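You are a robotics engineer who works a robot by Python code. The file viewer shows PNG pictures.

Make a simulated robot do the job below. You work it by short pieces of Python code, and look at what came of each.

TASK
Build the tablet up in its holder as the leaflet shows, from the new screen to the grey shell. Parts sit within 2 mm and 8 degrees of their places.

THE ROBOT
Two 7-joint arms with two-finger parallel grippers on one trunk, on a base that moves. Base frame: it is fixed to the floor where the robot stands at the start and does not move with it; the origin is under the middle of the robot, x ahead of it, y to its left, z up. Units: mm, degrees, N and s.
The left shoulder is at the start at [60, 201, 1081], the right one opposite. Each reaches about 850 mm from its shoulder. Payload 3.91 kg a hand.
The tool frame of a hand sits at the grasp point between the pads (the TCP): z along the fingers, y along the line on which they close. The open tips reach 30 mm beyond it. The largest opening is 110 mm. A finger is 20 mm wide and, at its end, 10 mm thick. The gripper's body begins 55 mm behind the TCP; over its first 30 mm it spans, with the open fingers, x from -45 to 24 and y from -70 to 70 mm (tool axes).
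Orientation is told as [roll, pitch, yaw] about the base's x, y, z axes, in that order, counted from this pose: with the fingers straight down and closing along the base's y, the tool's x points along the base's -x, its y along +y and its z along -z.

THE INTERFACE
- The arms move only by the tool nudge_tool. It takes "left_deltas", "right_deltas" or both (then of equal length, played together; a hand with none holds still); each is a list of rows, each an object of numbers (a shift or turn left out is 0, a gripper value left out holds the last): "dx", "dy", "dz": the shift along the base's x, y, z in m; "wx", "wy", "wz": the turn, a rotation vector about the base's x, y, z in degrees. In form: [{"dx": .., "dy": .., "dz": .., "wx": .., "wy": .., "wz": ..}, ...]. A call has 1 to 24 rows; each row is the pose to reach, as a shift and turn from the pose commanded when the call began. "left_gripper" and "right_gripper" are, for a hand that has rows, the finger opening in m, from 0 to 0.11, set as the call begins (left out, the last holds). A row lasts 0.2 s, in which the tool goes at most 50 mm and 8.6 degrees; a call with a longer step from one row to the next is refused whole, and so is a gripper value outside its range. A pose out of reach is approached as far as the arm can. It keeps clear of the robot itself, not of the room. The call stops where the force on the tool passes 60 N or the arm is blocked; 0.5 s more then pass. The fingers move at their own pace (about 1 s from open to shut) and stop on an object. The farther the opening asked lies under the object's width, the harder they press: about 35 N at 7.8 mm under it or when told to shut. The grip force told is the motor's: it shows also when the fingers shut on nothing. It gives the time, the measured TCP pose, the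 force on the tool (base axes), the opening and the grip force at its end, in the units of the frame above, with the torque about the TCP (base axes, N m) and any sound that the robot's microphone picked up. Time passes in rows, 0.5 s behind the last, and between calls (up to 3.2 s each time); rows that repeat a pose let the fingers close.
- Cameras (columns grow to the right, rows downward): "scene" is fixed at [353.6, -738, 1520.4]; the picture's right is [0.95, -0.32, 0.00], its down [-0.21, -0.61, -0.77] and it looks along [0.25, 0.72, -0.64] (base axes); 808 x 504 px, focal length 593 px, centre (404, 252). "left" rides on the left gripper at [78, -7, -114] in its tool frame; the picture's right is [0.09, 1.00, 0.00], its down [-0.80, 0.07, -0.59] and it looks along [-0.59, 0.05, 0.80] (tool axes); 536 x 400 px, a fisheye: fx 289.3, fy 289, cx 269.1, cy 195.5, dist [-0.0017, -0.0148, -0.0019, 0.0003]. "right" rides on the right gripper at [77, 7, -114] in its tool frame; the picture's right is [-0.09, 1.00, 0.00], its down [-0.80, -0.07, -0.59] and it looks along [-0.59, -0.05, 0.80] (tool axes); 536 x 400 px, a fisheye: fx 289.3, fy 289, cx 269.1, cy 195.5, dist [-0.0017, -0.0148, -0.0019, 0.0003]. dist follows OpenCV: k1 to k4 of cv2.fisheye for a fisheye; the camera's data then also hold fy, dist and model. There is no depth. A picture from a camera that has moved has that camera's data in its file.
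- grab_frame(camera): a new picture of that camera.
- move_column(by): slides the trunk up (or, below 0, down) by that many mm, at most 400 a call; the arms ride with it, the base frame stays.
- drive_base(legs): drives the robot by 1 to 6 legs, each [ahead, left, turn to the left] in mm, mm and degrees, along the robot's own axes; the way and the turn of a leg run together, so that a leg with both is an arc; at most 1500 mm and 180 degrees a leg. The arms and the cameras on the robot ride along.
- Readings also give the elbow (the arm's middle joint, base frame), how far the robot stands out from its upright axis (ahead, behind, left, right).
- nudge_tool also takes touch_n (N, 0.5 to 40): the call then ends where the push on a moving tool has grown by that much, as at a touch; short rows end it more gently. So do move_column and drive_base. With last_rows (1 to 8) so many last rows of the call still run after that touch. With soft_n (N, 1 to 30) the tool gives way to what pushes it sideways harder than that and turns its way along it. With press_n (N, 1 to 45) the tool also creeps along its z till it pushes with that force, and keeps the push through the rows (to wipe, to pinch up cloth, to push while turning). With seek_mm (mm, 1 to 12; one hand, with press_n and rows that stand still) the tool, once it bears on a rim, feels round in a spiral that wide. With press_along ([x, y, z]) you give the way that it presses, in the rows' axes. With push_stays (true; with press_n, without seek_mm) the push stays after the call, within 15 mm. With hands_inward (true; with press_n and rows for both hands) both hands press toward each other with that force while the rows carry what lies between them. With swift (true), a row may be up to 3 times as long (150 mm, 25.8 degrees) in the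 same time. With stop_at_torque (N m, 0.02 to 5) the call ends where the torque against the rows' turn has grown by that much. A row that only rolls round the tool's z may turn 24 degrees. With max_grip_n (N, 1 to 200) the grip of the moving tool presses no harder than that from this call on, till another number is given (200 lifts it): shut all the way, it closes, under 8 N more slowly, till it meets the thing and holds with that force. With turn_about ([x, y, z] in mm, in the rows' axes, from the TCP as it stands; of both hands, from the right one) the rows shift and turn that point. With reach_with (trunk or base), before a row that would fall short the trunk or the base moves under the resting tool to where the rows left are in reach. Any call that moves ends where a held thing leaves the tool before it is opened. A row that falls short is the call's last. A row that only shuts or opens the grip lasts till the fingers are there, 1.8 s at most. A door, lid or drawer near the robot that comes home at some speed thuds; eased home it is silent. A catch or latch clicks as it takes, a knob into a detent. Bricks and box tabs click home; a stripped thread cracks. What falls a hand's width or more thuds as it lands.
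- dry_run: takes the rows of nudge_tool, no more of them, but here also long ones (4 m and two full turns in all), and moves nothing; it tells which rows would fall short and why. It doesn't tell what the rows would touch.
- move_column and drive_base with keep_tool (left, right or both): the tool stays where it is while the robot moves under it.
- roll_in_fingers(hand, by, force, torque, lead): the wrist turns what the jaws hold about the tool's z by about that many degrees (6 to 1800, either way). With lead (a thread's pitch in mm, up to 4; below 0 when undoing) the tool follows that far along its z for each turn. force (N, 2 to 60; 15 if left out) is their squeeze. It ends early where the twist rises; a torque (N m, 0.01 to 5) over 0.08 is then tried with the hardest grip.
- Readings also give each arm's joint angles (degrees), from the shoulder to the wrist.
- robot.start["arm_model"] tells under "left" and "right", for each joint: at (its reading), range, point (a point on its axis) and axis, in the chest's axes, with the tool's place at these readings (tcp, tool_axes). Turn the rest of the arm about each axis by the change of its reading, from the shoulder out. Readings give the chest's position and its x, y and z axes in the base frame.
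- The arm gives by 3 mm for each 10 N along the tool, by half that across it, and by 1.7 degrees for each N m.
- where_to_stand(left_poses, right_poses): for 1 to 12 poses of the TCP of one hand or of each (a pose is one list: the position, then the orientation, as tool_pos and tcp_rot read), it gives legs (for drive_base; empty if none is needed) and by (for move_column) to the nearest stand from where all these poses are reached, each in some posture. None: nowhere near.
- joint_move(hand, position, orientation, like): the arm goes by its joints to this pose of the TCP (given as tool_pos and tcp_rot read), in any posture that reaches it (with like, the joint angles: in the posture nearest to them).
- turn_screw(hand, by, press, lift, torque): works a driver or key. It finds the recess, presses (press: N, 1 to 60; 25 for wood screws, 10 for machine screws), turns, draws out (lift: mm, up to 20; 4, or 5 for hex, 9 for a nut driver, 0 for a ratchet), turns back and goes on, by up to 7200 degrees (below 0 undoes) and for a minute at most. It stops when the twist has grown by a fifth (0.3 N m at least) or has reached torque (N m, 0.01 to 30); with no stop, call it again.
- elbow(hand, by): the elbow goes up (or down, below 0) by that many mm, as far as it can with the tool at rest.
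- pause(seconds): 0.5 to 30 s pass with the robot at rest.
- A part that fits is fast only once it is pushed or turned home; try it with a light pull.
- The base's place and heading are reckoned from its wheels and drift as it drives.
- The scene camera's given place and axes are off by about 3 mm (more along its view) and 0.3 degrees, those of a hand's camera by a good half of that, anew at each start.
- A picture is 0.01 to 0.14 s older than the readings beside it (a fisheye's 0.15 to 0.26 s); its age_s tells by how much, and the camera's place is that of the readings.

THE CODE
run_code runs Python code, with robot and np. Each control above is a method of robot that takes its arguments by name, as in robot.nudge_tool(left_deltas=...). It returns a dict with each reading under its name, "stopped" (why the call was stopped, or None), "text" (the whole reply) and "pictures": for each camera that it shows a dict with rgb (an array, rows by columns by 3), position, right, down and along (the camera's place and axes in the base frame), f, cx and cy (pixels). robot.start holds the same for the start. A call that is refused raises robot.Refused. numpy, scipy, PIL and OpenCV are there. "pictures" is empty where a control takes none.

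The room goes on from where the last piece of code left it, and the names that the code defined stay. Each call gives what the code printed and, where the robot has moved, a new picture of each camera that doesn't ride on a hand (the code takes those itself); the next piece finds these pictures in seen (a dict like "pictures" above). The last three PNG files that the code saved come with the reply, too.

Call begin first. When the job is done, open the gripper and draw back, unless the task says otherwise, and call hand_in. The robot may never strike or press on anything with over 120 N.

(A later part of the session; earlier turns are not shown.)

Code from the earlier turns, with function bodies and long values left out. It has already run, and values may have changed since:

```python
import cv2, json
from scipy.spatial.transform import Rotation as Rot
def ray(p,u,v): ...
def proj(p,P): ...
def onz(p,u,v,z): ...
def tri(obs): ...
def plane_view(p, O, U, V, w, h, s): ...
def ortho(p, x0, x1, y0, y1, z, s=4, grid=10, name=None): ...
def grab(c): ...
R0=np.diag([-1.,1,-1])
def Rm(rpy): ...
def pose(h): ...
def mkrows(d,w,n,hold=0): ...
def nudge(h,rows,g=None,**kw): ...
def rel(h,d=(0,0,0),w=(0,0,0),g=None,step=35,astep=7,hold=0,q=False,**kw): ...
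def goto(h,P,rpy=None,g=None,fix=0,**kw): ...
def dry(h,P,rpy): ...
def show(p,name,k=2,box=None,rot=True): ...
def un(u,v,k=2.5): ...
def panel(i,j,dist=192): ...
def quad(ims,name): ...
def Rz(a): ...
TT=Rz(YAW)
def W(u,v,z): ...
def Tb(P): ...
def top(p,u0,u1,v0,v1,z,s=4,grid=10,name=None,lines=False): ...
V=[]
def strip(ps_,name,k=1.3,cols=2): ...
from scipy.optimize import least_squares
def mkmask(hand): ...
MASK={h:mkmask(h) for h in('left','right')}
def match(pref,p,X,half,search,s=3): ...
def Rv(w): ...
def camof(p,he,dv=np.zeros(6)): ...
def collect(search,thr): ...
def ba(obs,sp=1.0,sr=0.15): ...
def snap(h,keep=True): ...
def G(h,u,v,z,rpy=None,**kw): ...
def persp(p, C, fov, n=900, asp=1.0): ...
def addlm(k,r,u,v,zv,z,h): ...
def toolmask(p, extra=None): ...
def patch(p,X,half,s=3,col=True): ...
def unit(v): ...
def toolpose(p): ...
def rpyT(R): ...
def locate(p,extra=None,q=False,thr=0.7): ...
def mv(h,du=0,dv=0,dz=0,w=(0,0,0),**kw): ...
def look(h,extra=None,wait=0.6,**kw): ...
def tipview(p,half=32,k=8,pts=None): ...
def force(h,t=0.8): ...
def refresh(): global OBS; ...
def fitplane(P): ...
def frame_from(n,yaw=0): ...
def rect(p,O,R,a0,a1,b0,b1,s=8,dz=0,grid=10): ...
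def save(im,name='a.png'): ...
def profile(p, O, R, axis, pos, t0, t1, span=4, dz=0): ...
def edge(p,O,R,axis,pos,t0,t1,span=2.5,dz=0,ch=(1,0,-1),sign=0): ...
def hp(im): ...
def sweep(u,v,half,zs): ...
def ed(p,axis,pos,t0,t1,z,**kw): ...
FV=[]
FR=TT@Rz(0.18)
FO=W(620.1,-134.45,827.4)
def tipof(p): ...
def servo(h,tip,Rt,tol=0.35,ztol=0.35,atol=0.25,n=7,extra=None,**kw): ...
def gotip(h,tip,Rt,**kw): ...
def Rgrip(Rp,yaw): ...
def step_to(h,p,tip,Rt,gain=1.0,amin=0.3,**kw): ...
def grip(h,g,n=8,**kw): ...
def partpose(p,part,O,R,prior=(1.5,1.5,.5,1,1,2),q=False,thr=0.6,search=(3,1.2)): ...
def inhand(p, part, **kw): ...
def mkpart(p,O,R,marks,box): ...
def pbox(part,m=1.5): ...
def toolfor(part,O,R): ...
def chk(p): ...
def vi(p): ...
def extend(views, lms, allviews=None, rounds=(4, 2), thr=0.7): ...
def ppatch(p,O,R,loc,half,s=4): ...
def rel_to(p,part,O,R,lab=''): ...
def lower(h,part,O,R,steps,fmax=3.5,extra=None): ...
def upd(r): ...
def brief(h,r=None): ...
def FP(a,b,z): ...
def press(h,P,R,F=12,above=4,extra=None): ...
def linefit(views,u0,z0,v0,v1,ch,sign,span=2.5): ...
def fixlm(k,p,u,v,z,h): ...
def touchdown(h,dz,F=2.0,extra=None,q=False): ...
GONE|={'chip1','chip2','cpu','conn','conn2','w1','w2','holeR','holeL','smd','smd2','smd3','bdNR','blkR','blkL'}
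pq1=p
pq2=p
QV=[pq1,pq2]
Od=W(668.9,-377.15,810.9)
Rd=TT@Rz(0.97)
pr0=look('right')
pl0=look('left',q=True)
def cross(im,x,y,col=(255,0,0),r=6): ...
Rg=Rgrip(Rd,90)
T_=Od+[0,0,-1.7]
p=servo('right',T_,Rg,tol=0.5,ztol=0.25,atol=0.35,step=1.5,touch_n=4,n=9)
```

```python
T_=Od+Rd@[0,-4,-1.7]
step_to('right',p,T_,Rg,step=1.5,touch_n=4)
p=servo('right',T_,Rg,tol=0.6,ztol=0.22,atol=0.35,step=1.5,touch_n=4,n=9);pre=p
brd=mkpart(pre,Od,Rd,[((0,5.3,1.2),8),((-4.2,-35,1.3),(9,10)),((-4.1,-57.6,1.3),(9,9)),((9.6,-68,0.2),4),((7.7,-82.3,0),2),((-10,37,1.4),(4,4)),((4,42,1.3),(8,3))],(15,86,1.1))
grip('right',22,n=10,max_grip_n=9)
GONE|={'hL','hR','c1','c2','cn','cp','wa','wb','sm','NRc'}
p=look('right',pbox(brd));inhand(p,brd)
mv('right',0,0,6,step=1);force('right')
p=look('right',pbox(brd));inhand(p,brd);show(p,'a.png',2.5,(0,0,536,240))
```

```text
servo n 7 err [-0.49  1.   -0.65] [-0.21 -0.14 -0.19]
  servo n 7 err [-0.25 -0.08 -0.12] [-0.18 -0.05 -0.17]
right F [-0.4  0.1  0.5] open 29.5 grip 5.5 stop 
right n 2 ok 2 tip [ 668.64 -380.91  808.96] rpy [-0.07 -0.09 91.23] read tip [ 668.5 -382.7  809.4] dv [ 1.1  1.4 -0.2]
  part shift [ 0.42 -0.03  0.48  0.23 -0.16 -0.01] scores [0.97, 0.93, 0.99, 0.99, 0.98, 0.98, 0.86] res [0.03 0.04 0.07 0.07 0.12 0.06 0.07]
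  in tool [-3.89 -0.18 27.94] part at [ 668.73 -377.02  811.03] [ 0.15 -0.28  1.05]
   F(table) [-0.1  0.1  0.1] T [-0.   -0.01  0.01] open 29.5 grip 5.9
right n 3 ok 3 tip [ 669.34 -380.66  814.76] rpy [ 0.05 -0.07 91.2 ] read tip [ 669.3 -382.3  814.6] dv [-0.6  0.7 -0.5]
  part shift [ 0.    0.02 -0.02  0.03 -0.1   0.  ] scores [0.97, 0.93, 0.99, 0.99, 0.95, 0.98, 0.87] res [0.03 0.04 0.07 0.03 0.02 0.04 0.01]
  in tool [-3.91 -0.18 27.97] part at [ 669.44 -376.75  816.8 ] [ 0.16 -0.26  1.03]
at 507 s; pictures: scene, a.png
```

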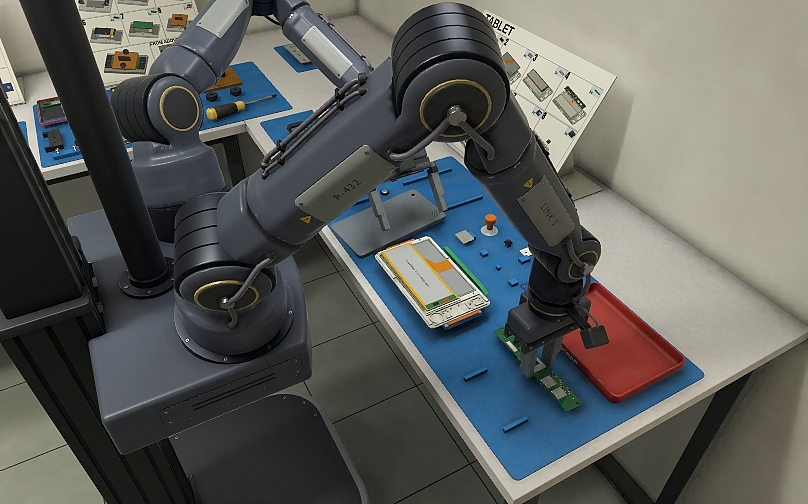

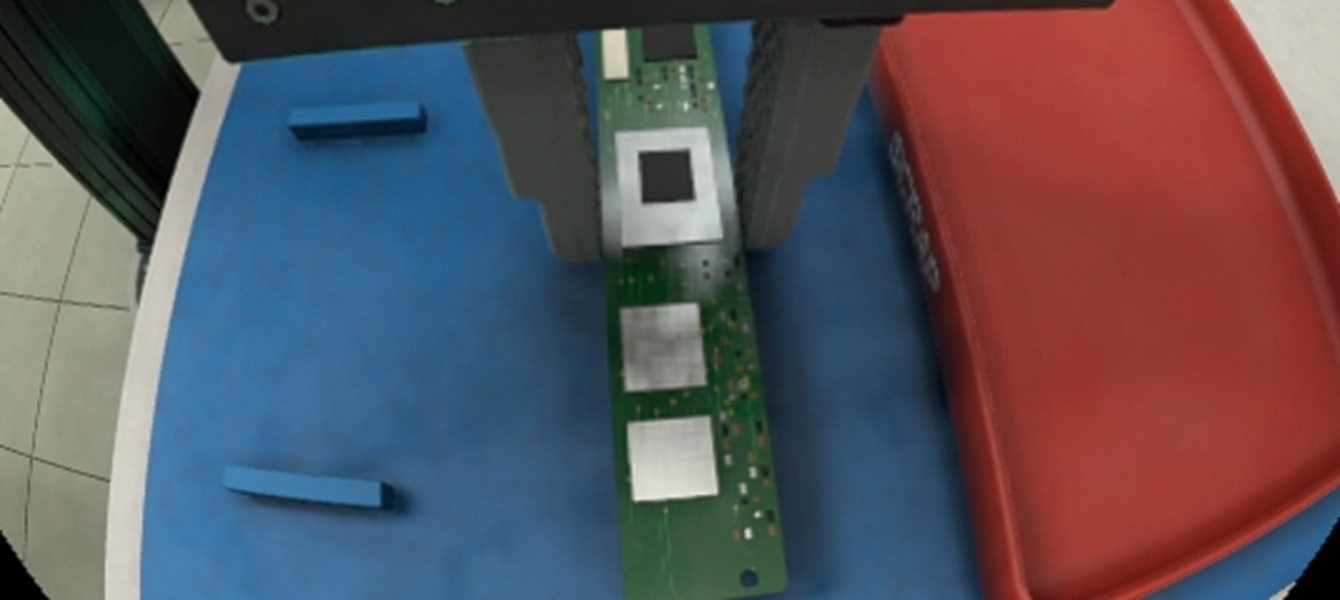

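```python
def Ry(a): return Rot.from_euler('y',a,degrees=True).as_matrix()
def Rx(a): return Rot.from_euler('x',a,degrees=True).as_matrix()
DR=FR@Ry(5);DO=FP(34.55,-0.3,835.4)
mv('right',0,0,45,step=8)
tip,Rt=toolfor(brd,DO+[0,0,30],DR);gotip('right',tip,Rt,step=20)
tip,Rt=toolfor(brd,DO+[0,0,9],DR);gotip('right',tip,Rt,step=8)
p=look('right',pbox(brd));inhand(p,brd)
tip,Rt=toolfor(brd,DO+[0,0,2.5],DR)
step_to('right',p,tip+[0,0,1],Rt,step=2,touch_n=3)
p=servo('right',tip,Rt,tol=0.3,ztol=0.7,atol=0.25,extra=pbox(brd),step=1.5,touch_n=3);rel_to(p,brd,DO,DR)
def still(h,ref):
    q=snap(h,False);q.update({k:ref[k] for k in('position','right','down','along')});return q
def bview(p):
    O=p['t']+p['R']@brd['o'];R=p['R']@brd['r']
    print('  holes',[(FR.T@(O+R@x-FO))[:2].round(2) for x in([0.1,82.35,-0.5],[7.7,-82.5,-0.5])])
    a=rect(p,FO,FR,28,58,-92,-70,20,dz=O[2]-FO[2]-1,grid=5);cross(a,(-70+83)*20,(58-42.2)*20)
    b=persp(still('left',pl0),FP(34.5,83,833),50,1000,0.6).copy();cv2.line(b,(513,100),(513,200),(255,0,0),1);cv2.line(b,(513,370),(513,450),(255,0,0),1)
    save(np.hstack([b,a]))
bview(p)
```

```text
right n 8 ok 7 tip [ 654.27 -137.2   843.41] rpy [ 5.75  0.19 90.26] read tip [ 653.6 -137.9  842.7] dv [0.6 0.7 0.7]
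  part shift [ 0.03  0.09 -0.19  0.01 -0.05  0.01] scores [0.95, 0.83, 0.88, 0.91, 0.86, 0.97, 0.8] res [0.09 0.03 0.06 0.16 0.17 0.05 0.03]
  in tool [-4.   -0.21 28.15] part at [ 654.64 -133.19  845.21] [-0.11  5.39  0.07]
  servo n 8 err [ 1.11  0.67 -1.49] [-0.14  0.18  0.06]
  servo n 8 err [-0.86 -0.28 -0.03] [-0.05  0.22  0.07]
  servo n 8 err [-0.65 -0.14  0.34] [-0.21  0.13  0.03]
  servo n 8 err [ 0.33 -0.74 -0.04] [-0.08  0.26  0.08]
  servo n 7 err [0.3  0.65 0.63] [-0.12  0.25  0.12]
  servo n 8 err [-0.67  0.36  0.25] [-0.17  0.18  0.11]
  servo n 8 err [-0.23  0.48 -0.08] [-0.18  0.18  0.11]
   off [-0.   -0.49  2.61] ang [ 0.18 -0.18 -0.09] tipz 836.17 n 8
  holes [array([34.99, 81.56]), array([ 42.25, -83.3 ])]
at 523 s; pictures: scene, a.png
```

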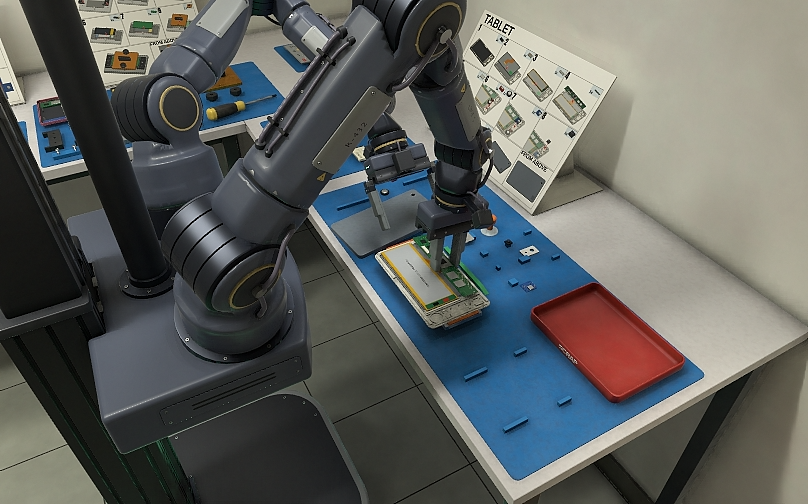

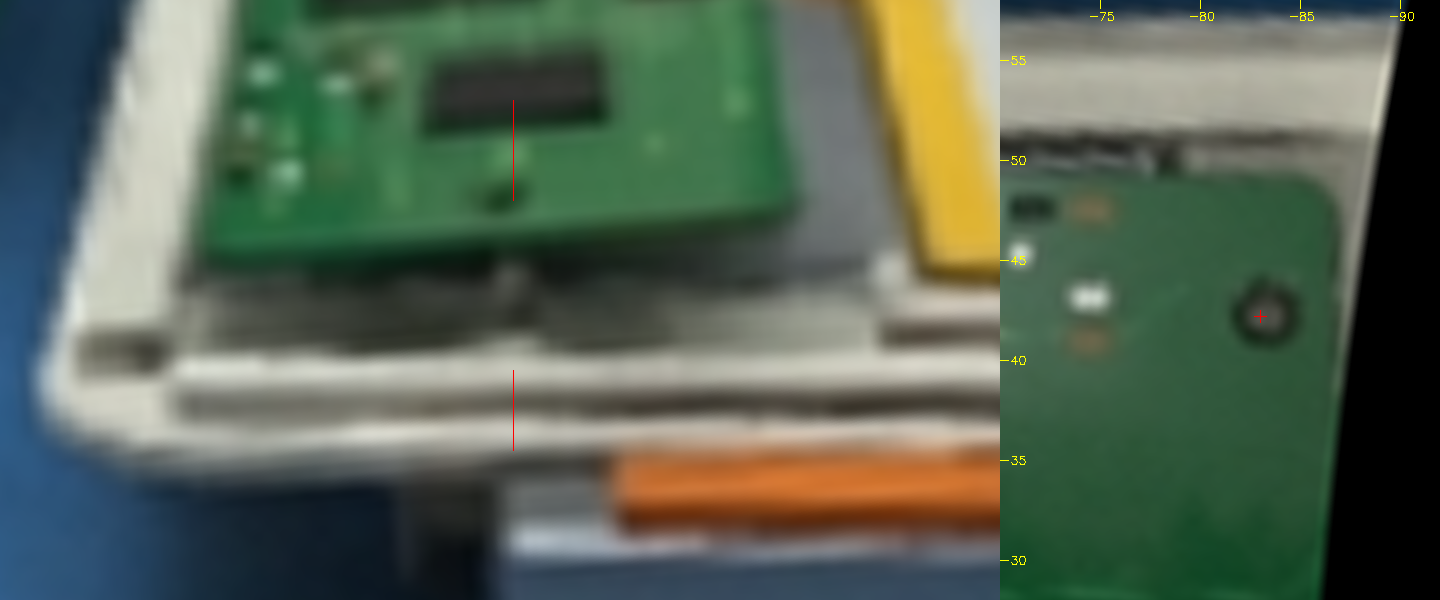

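```python
DO=FP(34.3,-0.2,835.4)
def creep(h,part,O,R,zend,dz=1.0,n=8,fmax=2.5,tol=0.3,f0=0):
    for i in range(n):
        f=force(h,0.6);p=look(h,pbox(part),q=True,wait=0)
        Op=p['t']+p['R']@part['o'];d=FR.T@(Op-O);print('  off',d.round(2),'tipz',tipof(p)[2].round(2),'n',len(p['names']))
        ok=np.abs(d[:2]).max()<tol
        if f[2]-f0>fmax or (ok and d[2]<zend+0.25) or i==n-1: break
        c=-d*0.7;c[2]=-min(dz,max(d[2]-zend,0)) if np.abs(d[:2]).max()<2.2*tol else 0
        if ok: c[:2]=0
        rel(h,FR@c,step=0.6,q=True,touch_n=5)
    return p
p=creep('right',brd,DO,DR,-0.3,n=9);bview(p);inhand(p,dict(brd))
```

```text
F(table) [ 0.4 -0.4 -0.1] T [0.03 0.01 0.  ] open 29.5 grip 5.7
  off [ 0.44 -0.58  2.61] tipz 836.19 n 8
   F(table) [-0.4 -0.  -1. ] T [0.   0.02 0.04] open 29.5 grip 5.5
  off [-0.87  0.62  2.5 ] tipz 836.08 n 8
   F(table) [ 0.1 -0.8 -0.2] T [ 0.02  0.01 -0.02] open 29.5 grip 5.7
  off [ 0.44 -0.36  2.69] tipz 836.27 n 8
   F(table) [-0.8 -0.3 -0.3] T [ 0.03 -0.02  0.03] open 29.5 grip 5.4
  off [0.59 0.38 1.84] tipz 835.42 n 8
   F(table) [ 0.7 -1.3 -0.3] T [-0.04 -0.   -0.02] open 29.5 grip 5.0
  off [0.06 0.91 0.61] tipz 834.19 n 7
   F(table) [-0.1 -1.6  0.2] T [-0.01 -0.02  0.  ] open 29.5 grip 5.8
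  off [0.09 0.39 0.71] tipz 834.28 n 7
   F(table) [0.8 0.5 1. ] T [0.   0.02 0.03] open 29.5 grip 6.2
  off [-0.07 -0.45 -0.02] tipz 833.55 n 7
   F(table) [ 0.9 -0.2  0.6] T [-0.04  0.02  0.04] open 29.5 grip 5.6
  off [-0.24 -0.45 -0.06] tipz 833.51 n 7
   F(table) [-0.4 -1.3  1.4] T [-0.05  0.04  0.06] open 29.5 grip 5.6
  off [-0.25 -0.18 -0.12] tipz 833.46 n 7
  holes [array([34.1 , 81.97]), array([ 41.68, -82.88])]
  part shift [ 0.   -0.07  0.14 -0.25  0.16  0.06] scores [0.96, 0.84, 0.86, 0.92, 0.11, 0.97, 0.79] res [0.08 0.09 0.02 0.05 0.02 0.05]
  in tool [-3.93 -0.21 28.02] part at [ 654.16 -134.79  835.42] [-0.19  4.97  0.25]
at 533 s; pictures: scene, a.png
```

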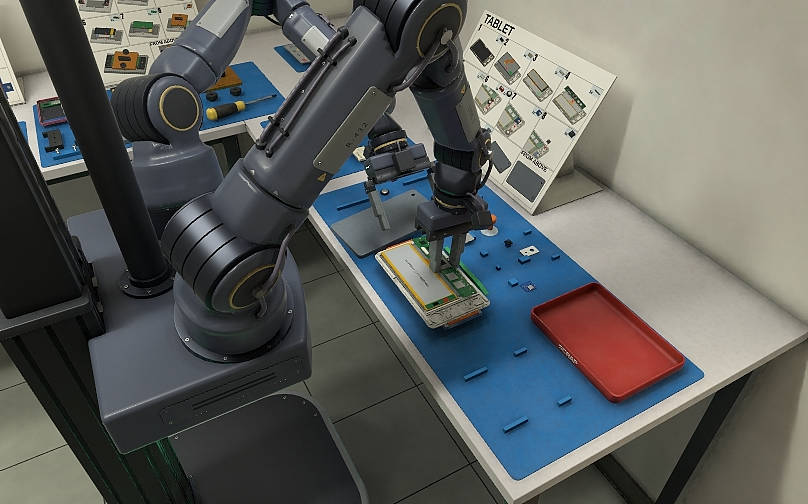

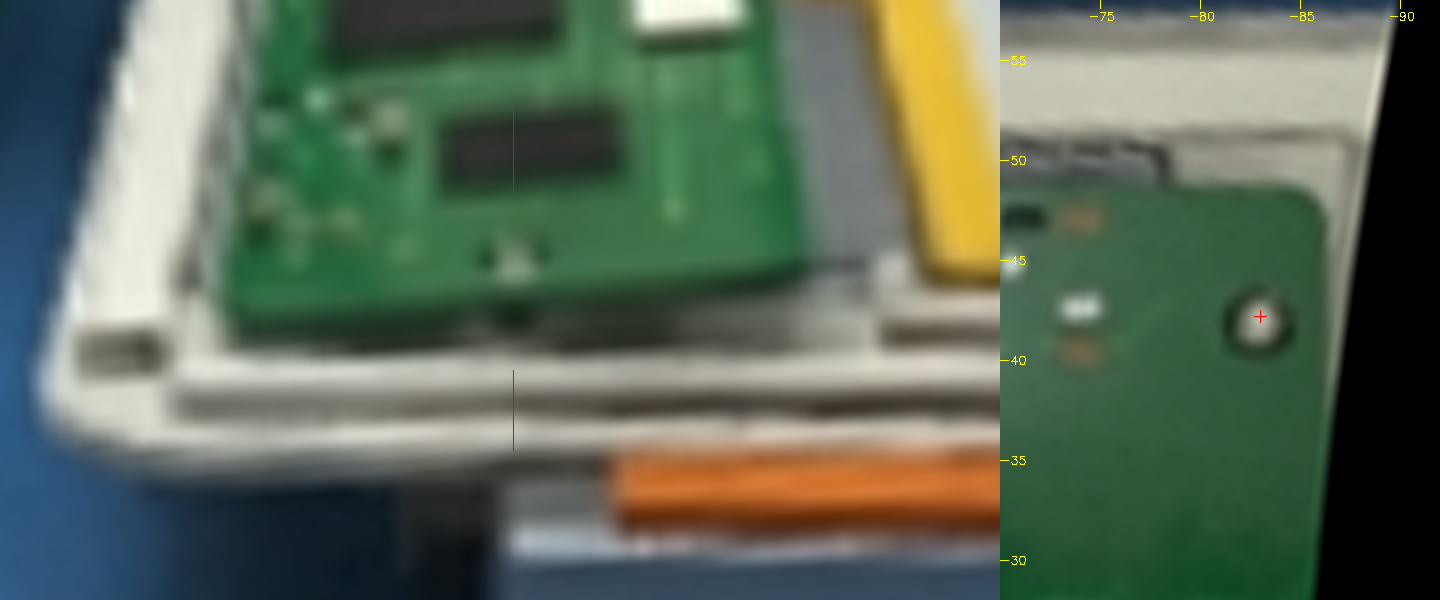

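```python
grip('right',34,n=6)
mv('right',0,0,14,step=3)
p=look('right');O,R=partpose(p,brd,FP(34.4,-0.2,833.0),FR,prior=(1.5,1.5,1.5,1,3,2));print((FR.T@(O-FO)).round(2),O[2].round(2),Rot.from_matrix(FR.T@R).as_euler('xyz',degrees=True).round(2))
a=rect(p,FO,FR,28,58,-92,-70,20,dz=5.5,grid=5)
b=persp(still('left',pl0),FP(34.5,83,833),50,1000,0.6).copy();save(np.hstack([b,a]))
```

```text
right F [1.5 0.4 1.8] open 33.2 grip 0.1 stop 
right n 8 ok 7 tip [ 654.4  -138.46  846.43] rpy [ 5.22  0.   90.33] read tip [ 653.4 -138.9  845.6] dv [-0.2  0.6  0.2]
  part shift [-0.03  0.1  -0.27  0.07 -2.06  0.11] scores [0.94, 0.9, 0.98, 0.8, -0.08, 0.95, 0.81] res [0.11 0.05 0.04 0.03 0.08 0.04]
[34.37 -0.1   5.33] 832.73 [ 0.07 -2.06  0.11]
at 537 s; pictures: scene, a.png
```

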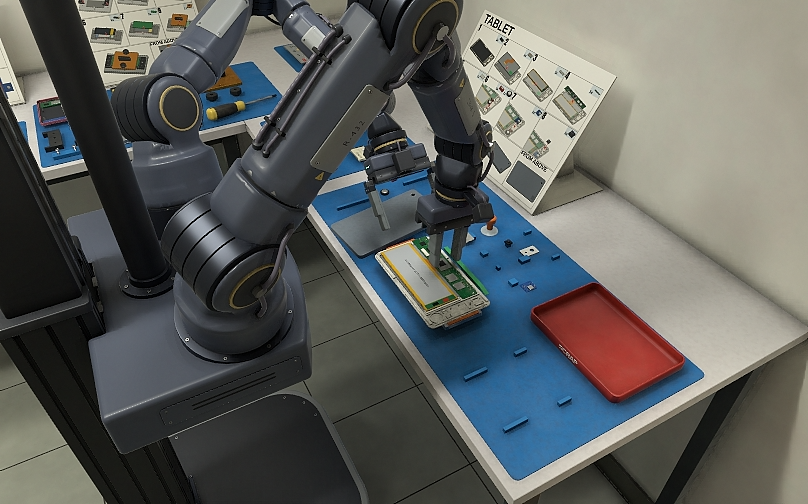

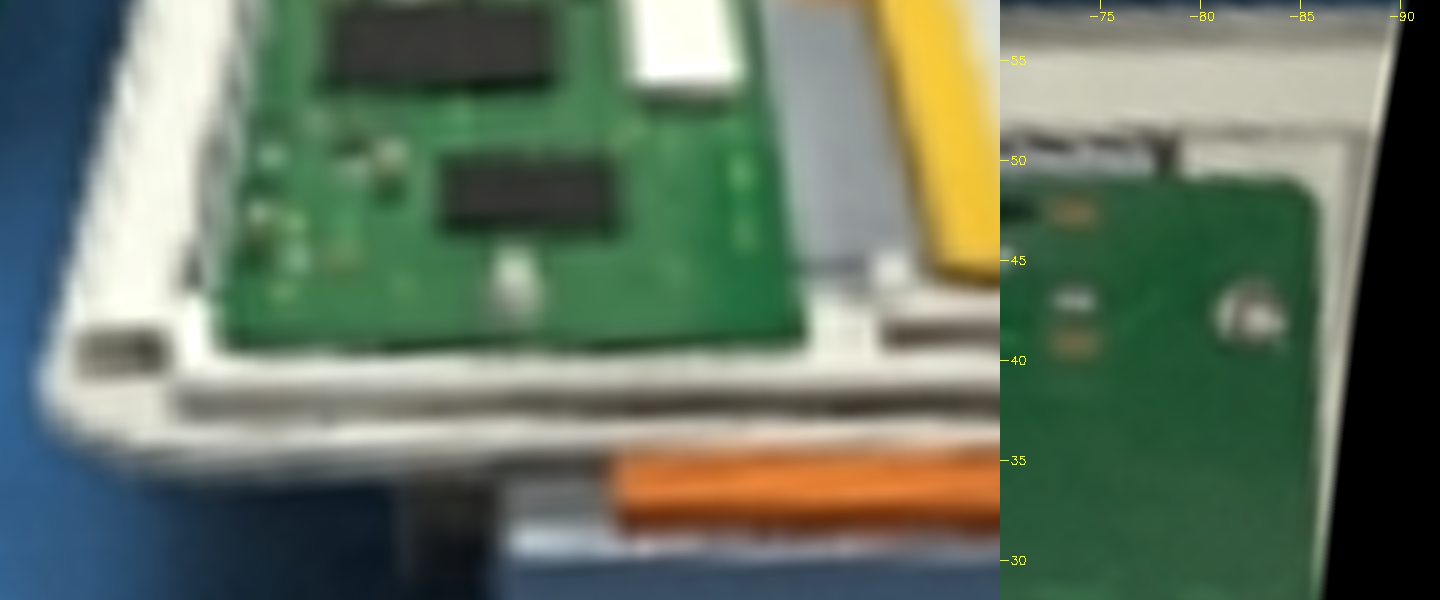

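```python
G('left',640,120,930,[0,-20,-90],q=True)
Rg=Rgrip(FR,90)
gotip('right',FP(34.4,0,858),Rg,g=0,max_grip_n=40,hold=4)
press('right',FP(34.4,3,834.3),Rg,F=9)
gotip('right',FP(34.4,0,850),Rg,g=110,max_grip_n=200,hold=4);pcpu=look('right')
G('right',735,-120,890,[0,-10,90],q=True)
G('right',735,-75,862,[0,-40,90],g=80,q=True);p1_=look('right')
G('right',735,-85,875,[0,-15,90],q=True)
G('right',747,-30,885,[0,0,90],g=110,q=True);p2_=look('right')
save(np.hstack([persp(p1_,W(748,-62,808),60,800,0.8),top(p2_,720,784,-92,-32,810,10)]))
```

```text
servo n 11 err [-1.18 -0.37 -7.63] [ 0.36  0.28 -0.25]
  servo n 10 err [-1.08  1.85 -0.12] [-0.13  0.41  0.3 ]
  servo n 10 err [ 0.52  0.08 -0.83] [ 0.01 -0.06 -0.12]
   F(table) [-0.7 -0.2 -0.4] T [ 0.03  0.04 -0.01] open 0.0 grip 27.9
right F [-0.2 -1.   0. ] open 0.0 grip 27.1 stop stopped in row 12 (right hand): the force on the tool changed by as much as was asked; the
   F(table) [ 0.8 -1.4  4. ] T [-0.   -0.01  0.01] open 0.0 grip 27.7
     tip [34.92  3.48] 834.41 10
   F(table) [ 0.3 -1.4  9.8] T [-0.02  0.04  0.02] open 0.0 grip 27.6
     tip [34.92  3.48] 834.32 10
right n 10 ok 9 tip [ 653.5  -134.82  849.44] rpy [ 0.28  0.16 89.97] read tip [ 652.8 -136.   848.8] dv [0.5 0.2 0.6]
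right n 6 ok 5 tip [734.66 -55.15 839.34] rpy [  0.16 -39.85  89.58] read tip [733.3 -55.4 840.2] dv [-0.8  0.  -1. ]
right n 6 ok 6 tip [747.86 -31.29 855.81] rpy [ 0.02 -0.2  89.98] read tip [748.2 -31.3 855.1] dv [-0.2  0.1 -0.5]
at 559 s; pictures: scene, a.png
```

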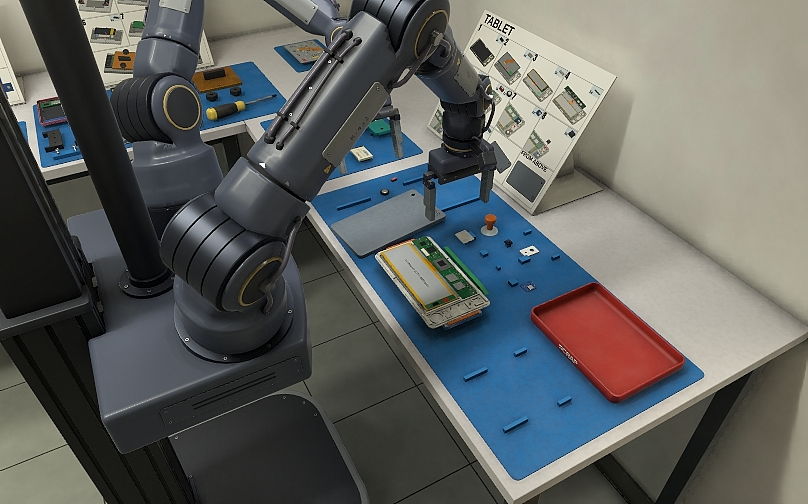

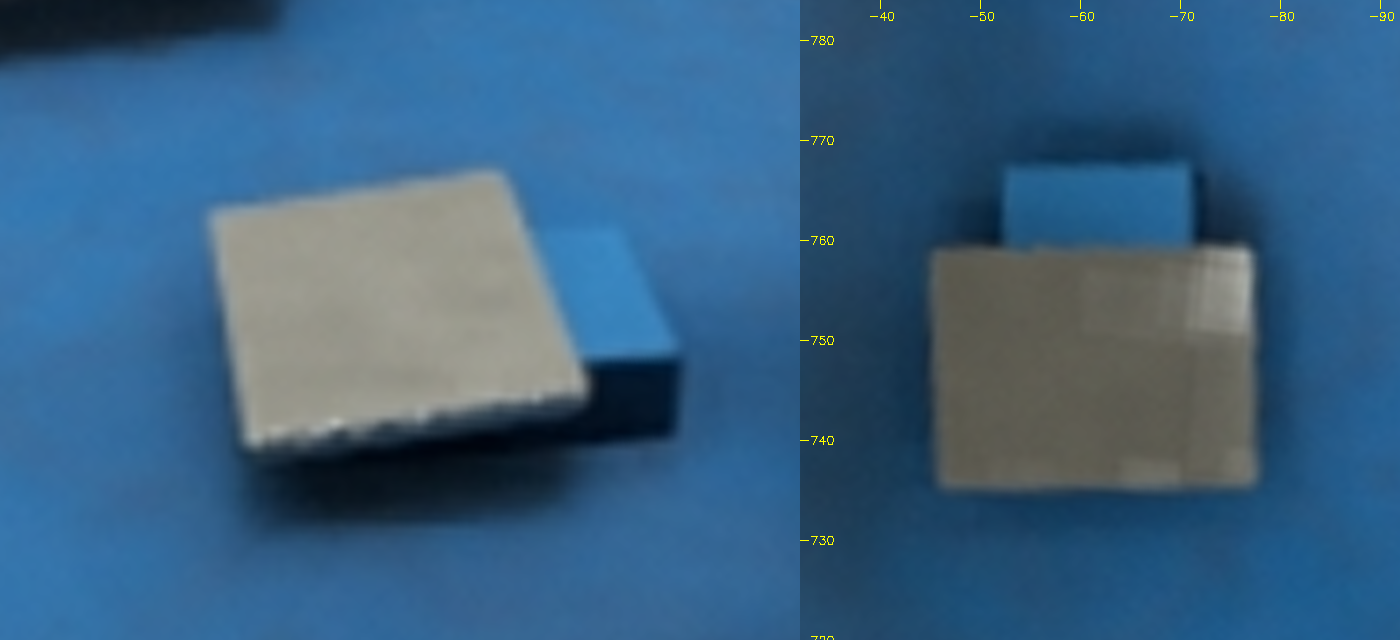

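```python
G('right',745,-50,900,[0,0,45],q=True)
G('right',740,-62,880,[0,0,0],q=True);p3_=look('right')
G('right',800,-130,900,[0,0,0],g=60,q=True);p4_=look('right')
def boxfit(views,O,R,ha,hb,th,ch=(1,0,-1),prior=(2,2,1.5,3,5,3,1,1,.3),q=False,span=1.5,sides=(0,1,2,3),rng=0.75):
    # fits a box's pose and size to its outline (top edges, or bottom edges where the side shows)
    x=np.zeros(9)
    def model(x): return O+R@x[:3],R@Rv(x[3:6]),ha+x[6],hb+x[7],th+x[8]
    for it in range(3):
        O1,R1,a,b,t=model(x);ob=[]
        for p in views:
            c=R1.T@(p['position']-O1)
            for si,(ax,sg) in enumerate(((0,-1),(0,1),(1,-1),(1,1))):
                if si not in sides: continue
                h=(a,b)[ax];l=(b,a)[ax];low=c[ax]*sg>h
                for f in(-rng,-rng/3,rng/3,rng):
                    loc=np.array([sg*h,f*l,-t*low] if ax==0 else [f*l,sg*h,-t*low])
                    uv=proj(p,O1+R1@loc);m=p['mask'] if 'mask' in p else MASK[p['hand']]
                    if not(3<uv[1]<200 and 0<uv[0]<535) or not m[int(uv[1]),int(uv[0])]: continue
                    e_=edge(p,O1,R1,ax,sg*h,f*l-l*.12,f*l+l*.12,span,dz=-t*low,ch=ch,sign=-sg)
                    if np.isfinite(e_): loc[ax]=e_;ob.append((p,ax,sg,low,unit(O1+R1@loc-p['position'])))
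        def res(x):
            O2,R2,a,b,t=model(x);out=[]
            for p,ax,sg,low,d in ob:
                c=R2.T@(p['position']-O2);dd=R2.T@d;P=c+dd*(-t*low-c[2])/dd[2];out.append((P[ax]-sg*(a,b)[ax])/0.15)
            return np.r_[out,x/prior]
        x=least_squares(res,x,loss='soft_l1').x
    O1,R1,a,b,t=model(x)
    if not q: print('  box',Tb(O1).round(2),Rot.from_matrix(TT.T@R1).as_euler('xyz',degrees=True).round(2),'size',np.round([2*a,2*b,t],2),'n',len(ob),'mad',(np.median(np.abs(res(x)[:-9]))*.15).round(2))
    return O1,R1,a,b,t
Oh,Rh,*_=boxfit([p1_,p2_,p3_,p4_,V[2],V[3],V[8],V[22],V[25],V[13],V[11],V[10]],W(747.2,-61.5,810.2),TT@Ry(-5),12.1,16.2,1.8)
Oh,Rh,*_=boxfit([p1_,p2_,p3_,p4_],Oh,Rh,12.1,16.2,1.8)
save(np.hstack([rect(q,Oh,Rh,-20,20,-22,22,8,grid=5) for q in(p1_,p2_,p3_,p4_)]))
save(rect(pcpu,FO,FR,15,55,-22,28,20,dz=834.3-827.4,grid=5),'b.png')
```

```text
right n 11 ok 11 tip [739.53 -62.36 850.6 ] rpy [-0.12  0.18 -0.01] read tip [739.8 -63.6 850.6] dv [-1.   0.1  0.2]
right n 14 ok 14 tip [ 798.34 -129.62  870.52] rpy [0.05 0.15 0.14] read tip [ 799.  -131.4  871.3] dv [-0.9 -0.2  0. ]
  box [747.09 -61.46 809.92] [-0.1  -5.28  0.16] size [24.57 32.64  0.21] n 182 mad 0.15
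  box [747.03 -61.44 810.1 ] [-0.9  -4.71  0.2 ] size [24.39 32.61  0.27] n 64 mad 0.1
at 565 s; pictures: scene, a.png, b.png
```

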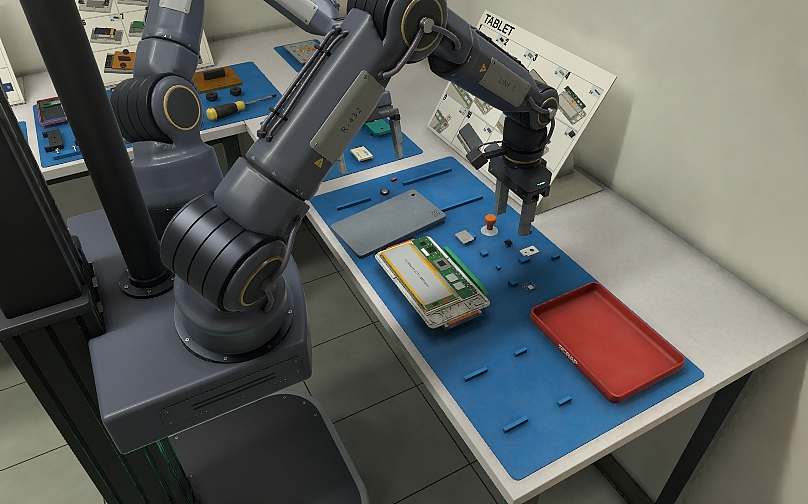

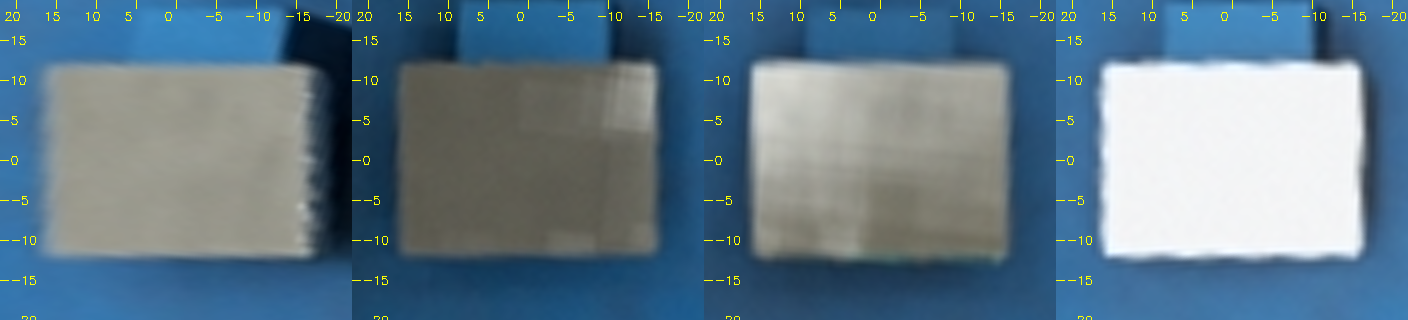

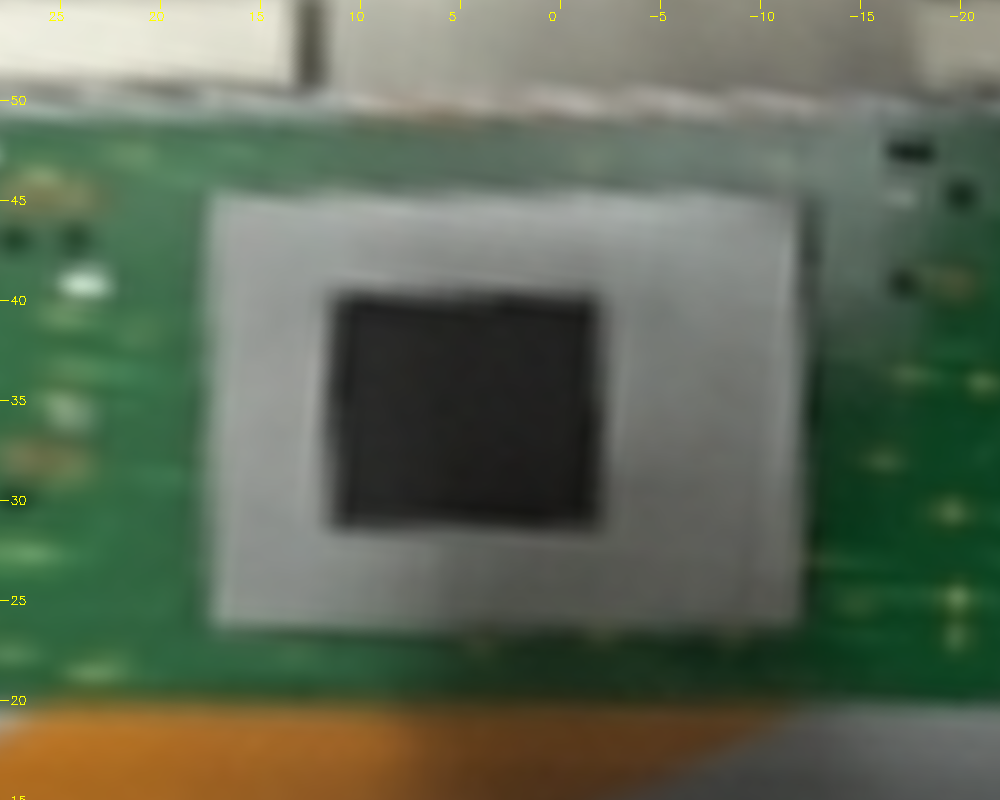

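```python
Oh=W(747.06,-61.45,810.0);Rh=TT@Rz(0.18)@Ry(-5)
G('right',700,-130,900,[0,0,0],g=42,q=True)
GONE|={'pinL','pinR'}
gotip('right',FP(34.5,3,842),Rgrip(FR,0),step=15);pc0=look('right');print(pc0['names'])
save(rect(pc0,FO,FR,15,55,-22,28,20,dz=834.3-827.4,grid=5),'b.png')
mv('right',0,0,25)
Rg=Rgrip(Rh,0)
gotip('right',Oh+[0,0,55],Rg)
gotip('right',Oh+Rh@[0,0,9],Rg,step=10)
p=servo('right',Oh+Rh@[0,0,6],Rg,tol=0.8,ztol=1.5,atol=0.35)
T_=Oh+Rh@[0,0,-1.75]
step_to('right',p,T_,Rg,step=1.5,touch_n=4)
p=servo('right',T_,Rg,tol=0.45,ztol=0.2,atol=0.4,step=1.5,touch_n=4,n=10);pre=p;print(p['names'])
show(p,'a.png',2.5,(0,0,536,240))
```

```text
right n 6 ok 5 tip [ 653.6  -131.67  841.61] rpy [0.07 0.42 0.08] read tip [ 653.9 -132.1  840. ] dv [-1.  -1.4 -1.2]
['frFR', 'p1', 'frNR', 'n1', 'clL1', 'clL2']
  servo n 6 err [ 1.42  0.65 -3.96] [-0.11 -0.18 -0.19]
  servo n 6 err [-0.58 -0.45 -0.54] [-0.02 -0.18 -0.14]
  servo n 3 err [-0.7  -0.21  0.21] [-0.06 -0.1  -0.18]
  servo n 3 err [-0.19 -0.45 -0.16] [-0.05 -0.11 -0.17]
  servo n 4 err [ 1.33  0.48 -1.56] [-0.08 -0.2  -0.19]
  servo n 3 err [-0.29 -0.52  0.68] [-0.05 -0.19 -0.17]
  servo n 3 err [-0.7  -0.36  0.27] [-0.05 -0.19 -0.17]
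  servo n 5 err [ 0.11 -1.2   0.89] [-0.   -0.32 -0.16]
  servo n 3 err [ 0.28  0.42 -1.29] [ 0.25  0.13 -0.15]
  servo n 4 err [ 0.16  1.57 -0.14] [ 0.24  0.19 -0.16]
  servo n 3 err [ 0.15 -0.12 -0.15] [ 0.24  0.13 -0.19]
['hole', 'grille', 'b3']
at 585 s; pictures: scene, b.png, a.png
```

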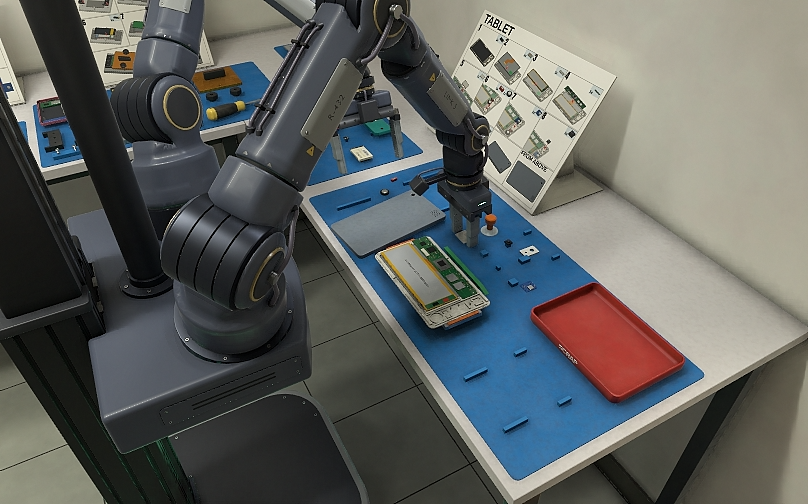

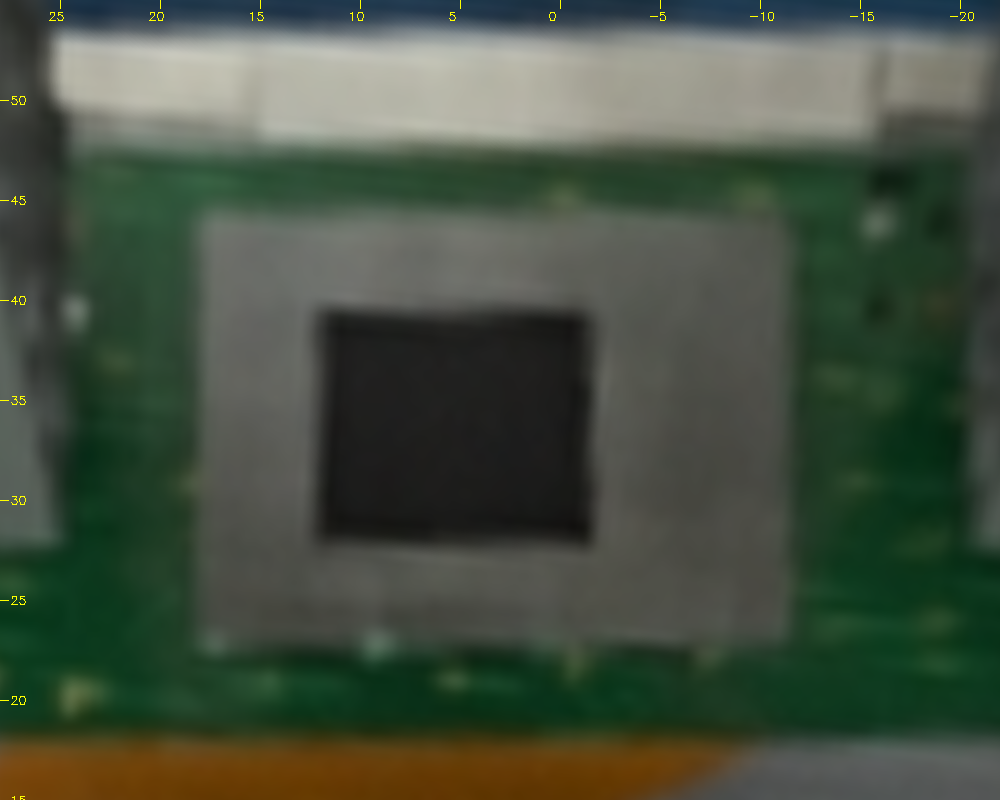

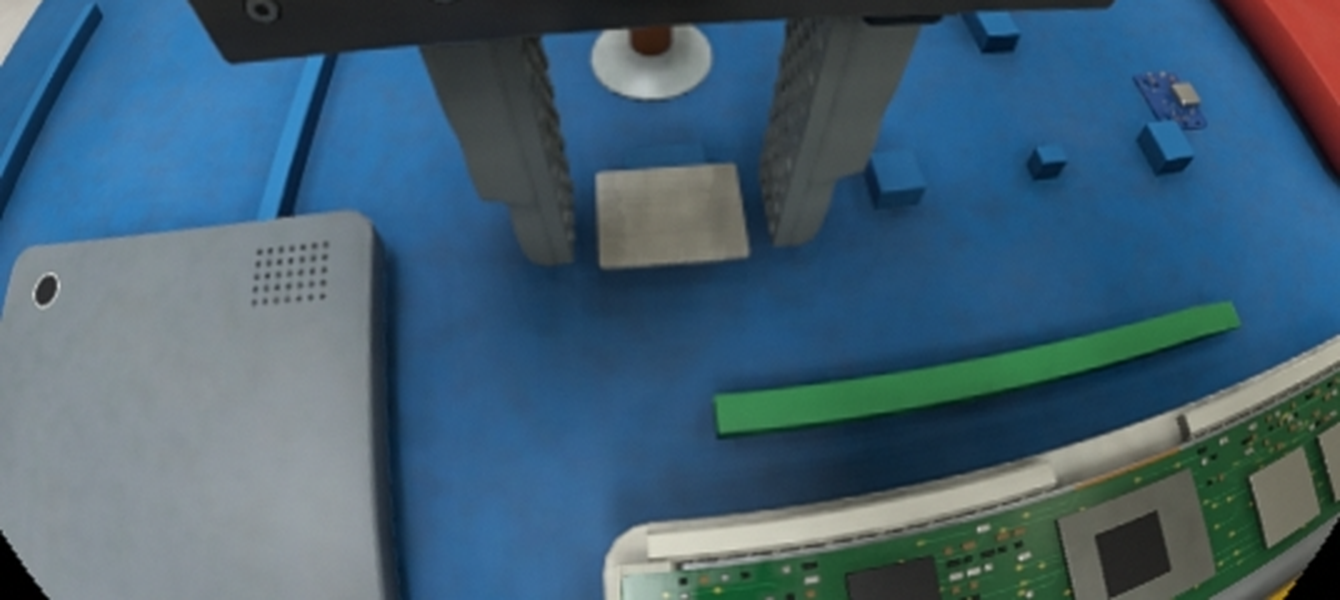

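```python
NV=[pcpu,p2_,p3_,p4_,pc0,pre];V.extend(NV)
save(np.vstack([top(pc0,570,720,-230,-40,833,6),top(p3_,640,780,-230,-40,806,6)]))
```

```text
at 585 s; pictures: a.png
```

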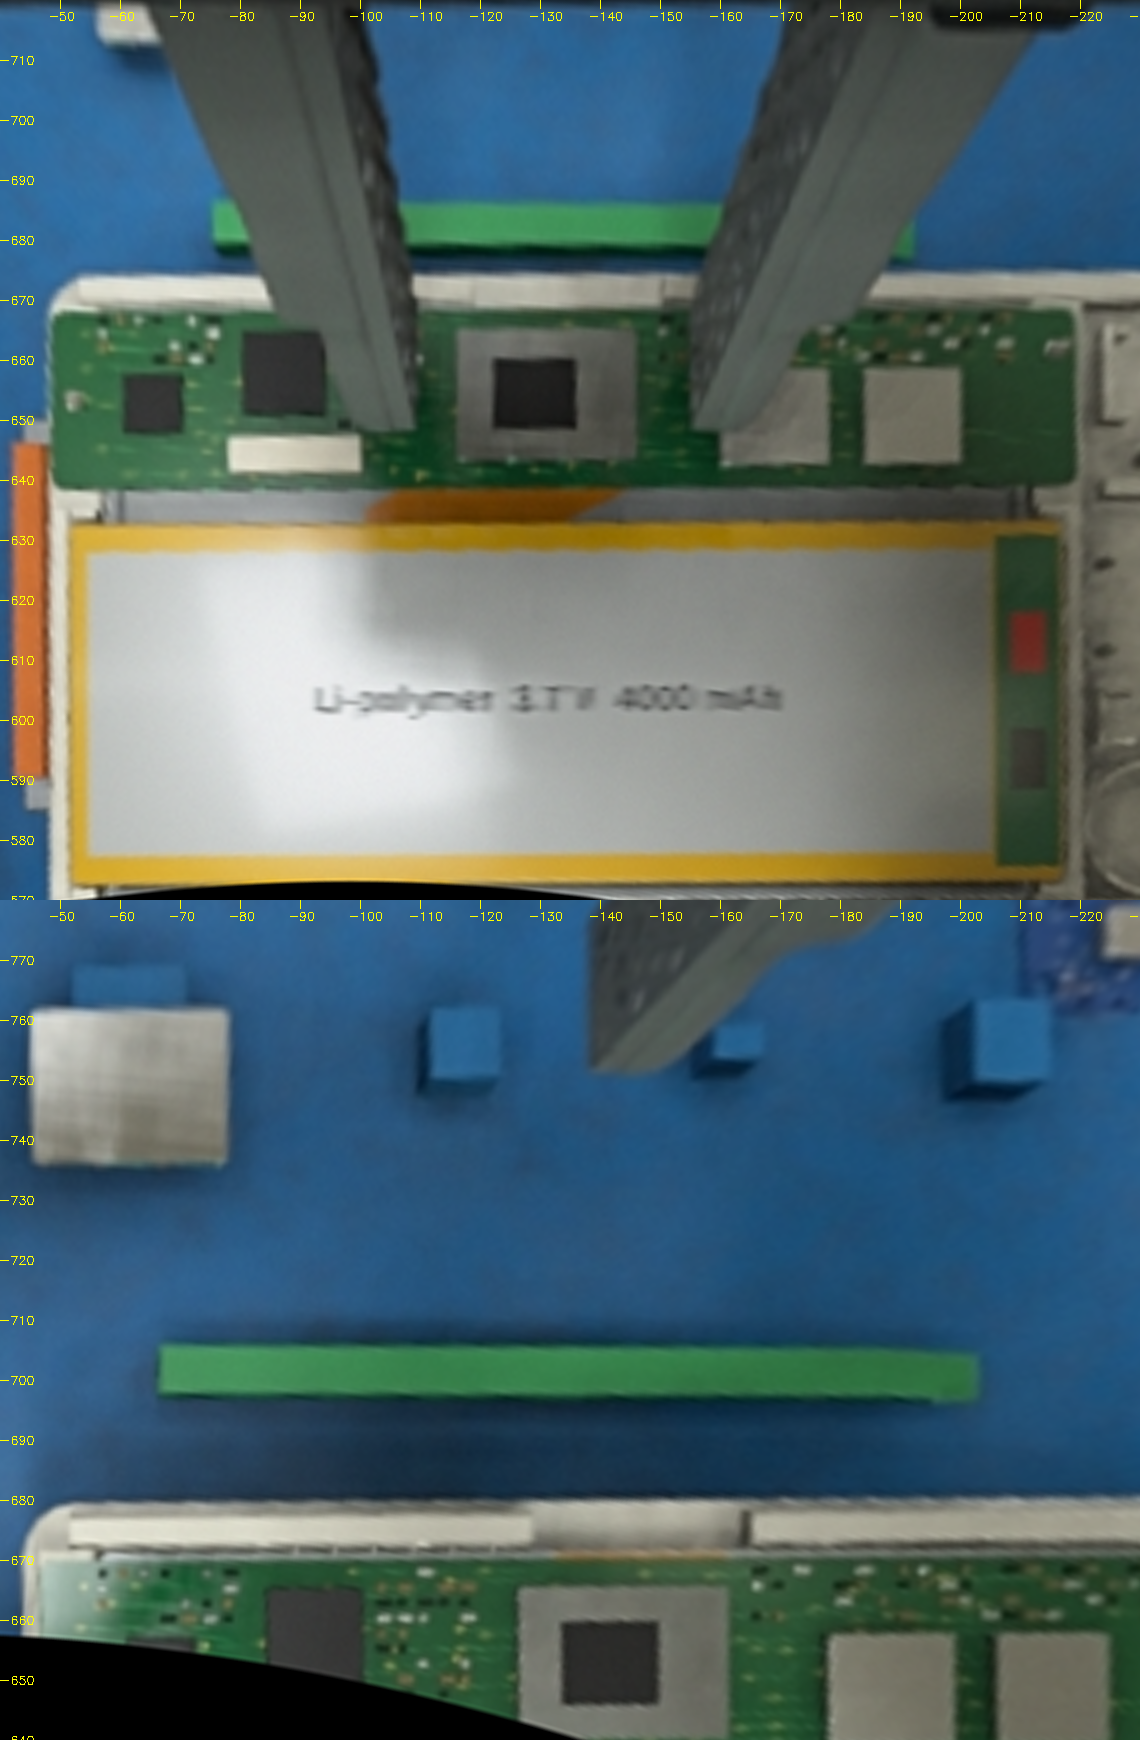

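```python
extend(NV,{'f_c1':(pc0,652.7,-65.5,833,833.8,6),'f_c2':(pc0,657.7,-87,833,834.3,7),'f_cn':(pc0,644.3,-81,833,834.5,5),'f_cpu':(pc0,654.3,-129,833,834.3,8),'f_wb':(pc0,650.7,-192,833,834.3,9),
'f_red':(pc0,613,-211,833,835.3,5.5),'f_blk':(pc0,593.5,-211,833,835.3,5.5),'f_t1':(pc0,603.3,-107,833,835.3,7),'f_t2':(pc0,603.3,-157,833,835.3,7),'f_b1':(pc0,630,-55,833,835.3,4),'f_b2':(pc0,629,-206,833,835.3,4),
'spL':(p3_,702,-68,806,806,5.5),'spR':(p3_,701,-201,806,804,5.5)},allviews=[1,2,3,5,7,8,9,10,21,22,26,27,28,vi(FV[5]),vi(FV[6])][3:],rounds=(3,1.5))
for q in NV: print(q['dv'].round(2))
print('tip rel shield',(Rh.T@(tipof(pre)-Oh)).round(2))
boxfit([pre],Oh,Rh,12.2,16.3,0.25,prior=(2,2,2,.3,.3,1,.02,.02,.01));
boxfit([p1_,p2_,p3_,p4_,pre],Oh,Rh,12.2,16.3,0.25);
```

```text
93 obs median 0.18 bad 6
  f_c1 [653.11 -65.14 832.19] 2
  f_c2 [658.17 -86.72 832.12] 2
  f_cn [643.96 -81.38 833.81] 2
  f_cpu [ 654.5  -129.02  832.78] 3
  f_wb [ 650.69 -191.98  833.15] 3
  f_red [ 612.45 -209.69  835.3 ] 1
  f_blk [ 593.25 -209.68  835.29] 1
  f_t1 [ 602.92 -107.27  835.3 ] 1
  f_t2 [ 603.05 -156.76  834.24] 2
  f_b1 [629.68 -55.47 833.98] 2
  f_b2 [ 628.63 -205.46  834.02] 2
  spL [701.92 -67.86 806.08] 11
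  spR [ 702.15 -204.53  801.79] 6
[ 0.5   0.13  0.61 -0.01 -0.03  0.03]
[-0.29  0.05 -0.62  0.   -0.03  0.04]
[-1.13  0.22  0.2  -0.09 -0.08 -0.07]
[-0.94 -0.18  0.01  0.04 -0.01 -0.02]
[-1.03 -1.38 -1.25 -0.09  0.04  0.06]
[-1.56 -0.73 -0.56 -0.05  0.02 -0.11]
tip rel shield [-0.13  0.3  -1.77]
  box [747.43 -61.47 809.41] [ 0.03 -5.09  0.06] size [24.41 32.59  0.25] n 16 mad 0.03
  box [747.04 -61.44 809.95] [-0.25 -4.88  0.17] size [24.45 32.54 -0.04] n 80 mad 0.08
at 585 s; pictures: none, as the robot has not moved
```

```python
shd=mkpart(pre,Oh,Rh,[((12,16,0),2.5),((12,-16,0),2.5),((-12,16,0),2.5),((-12,-16,0),2.5)],(12.2,16.3,1.8))
GONE|={'shNL','shNR','shFL','shFR'}
grip('right',24,n=10,max_grip_n=8)
mv('right',0,0,10,step=1.5);force('right')
def inbox(p,part,size,prior=(2,2,.4,.5,1.5,2,.02,.02,.01),**kw):
    m=p['mask'];p['mask']=np.ones_like(m)
    O,R,*_=boxfit([p],p['t']+p['R']@part['o'],p['R']@part['r'],*size,prior=prior,**kw);p['mask']=m
    part['o']=p['R'].T@(O-p['t']);part['r']=p['R'].T@R;print('  in tool',part['o'].round(2),Rot.from_matrix(R0@part['r']).as_euler('xyz',degrees=True).round(2))
p=look('right',pbox(shd));print(shd['o'].round(2));inbox(p,shd,(12.2,16.3,0.2))
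def toolview(p,part,ha,hb,s=16): return rect(p,p['t']+p['R']@part['o'],p['R']@part['r'],-ha,ha,-hb,hb,s,grid=5)
save(toolview(p,shd,22,30))
```

```text
right F [-0.   0.6 -0.4] open 31.8 grip 6.5 stop 
   F(table) [-0.  -0.9  0.1] T [-0.03 -0.01 -0.05] open 31.8 grip 6.3
right n 6 ok 6 tip [747.85 -61.22 818.18] rpy [-0.13 -5.12 -0.03] read tip [748.1 -62.7 818. ] dv [-1.2  0.3 -0.3]
[-0.13 -0.31 28.23]
  box [749.44 -61.57 817.07] [ 0.2  -7.04  0.17] size [24.41 32.57  0.2 ] n 16 mad 0.06
  in tool [-1.48 -0.35 31.25] [ 0.35 -1.92  0.19]
at 592 s; pictures: scene, a.png
```

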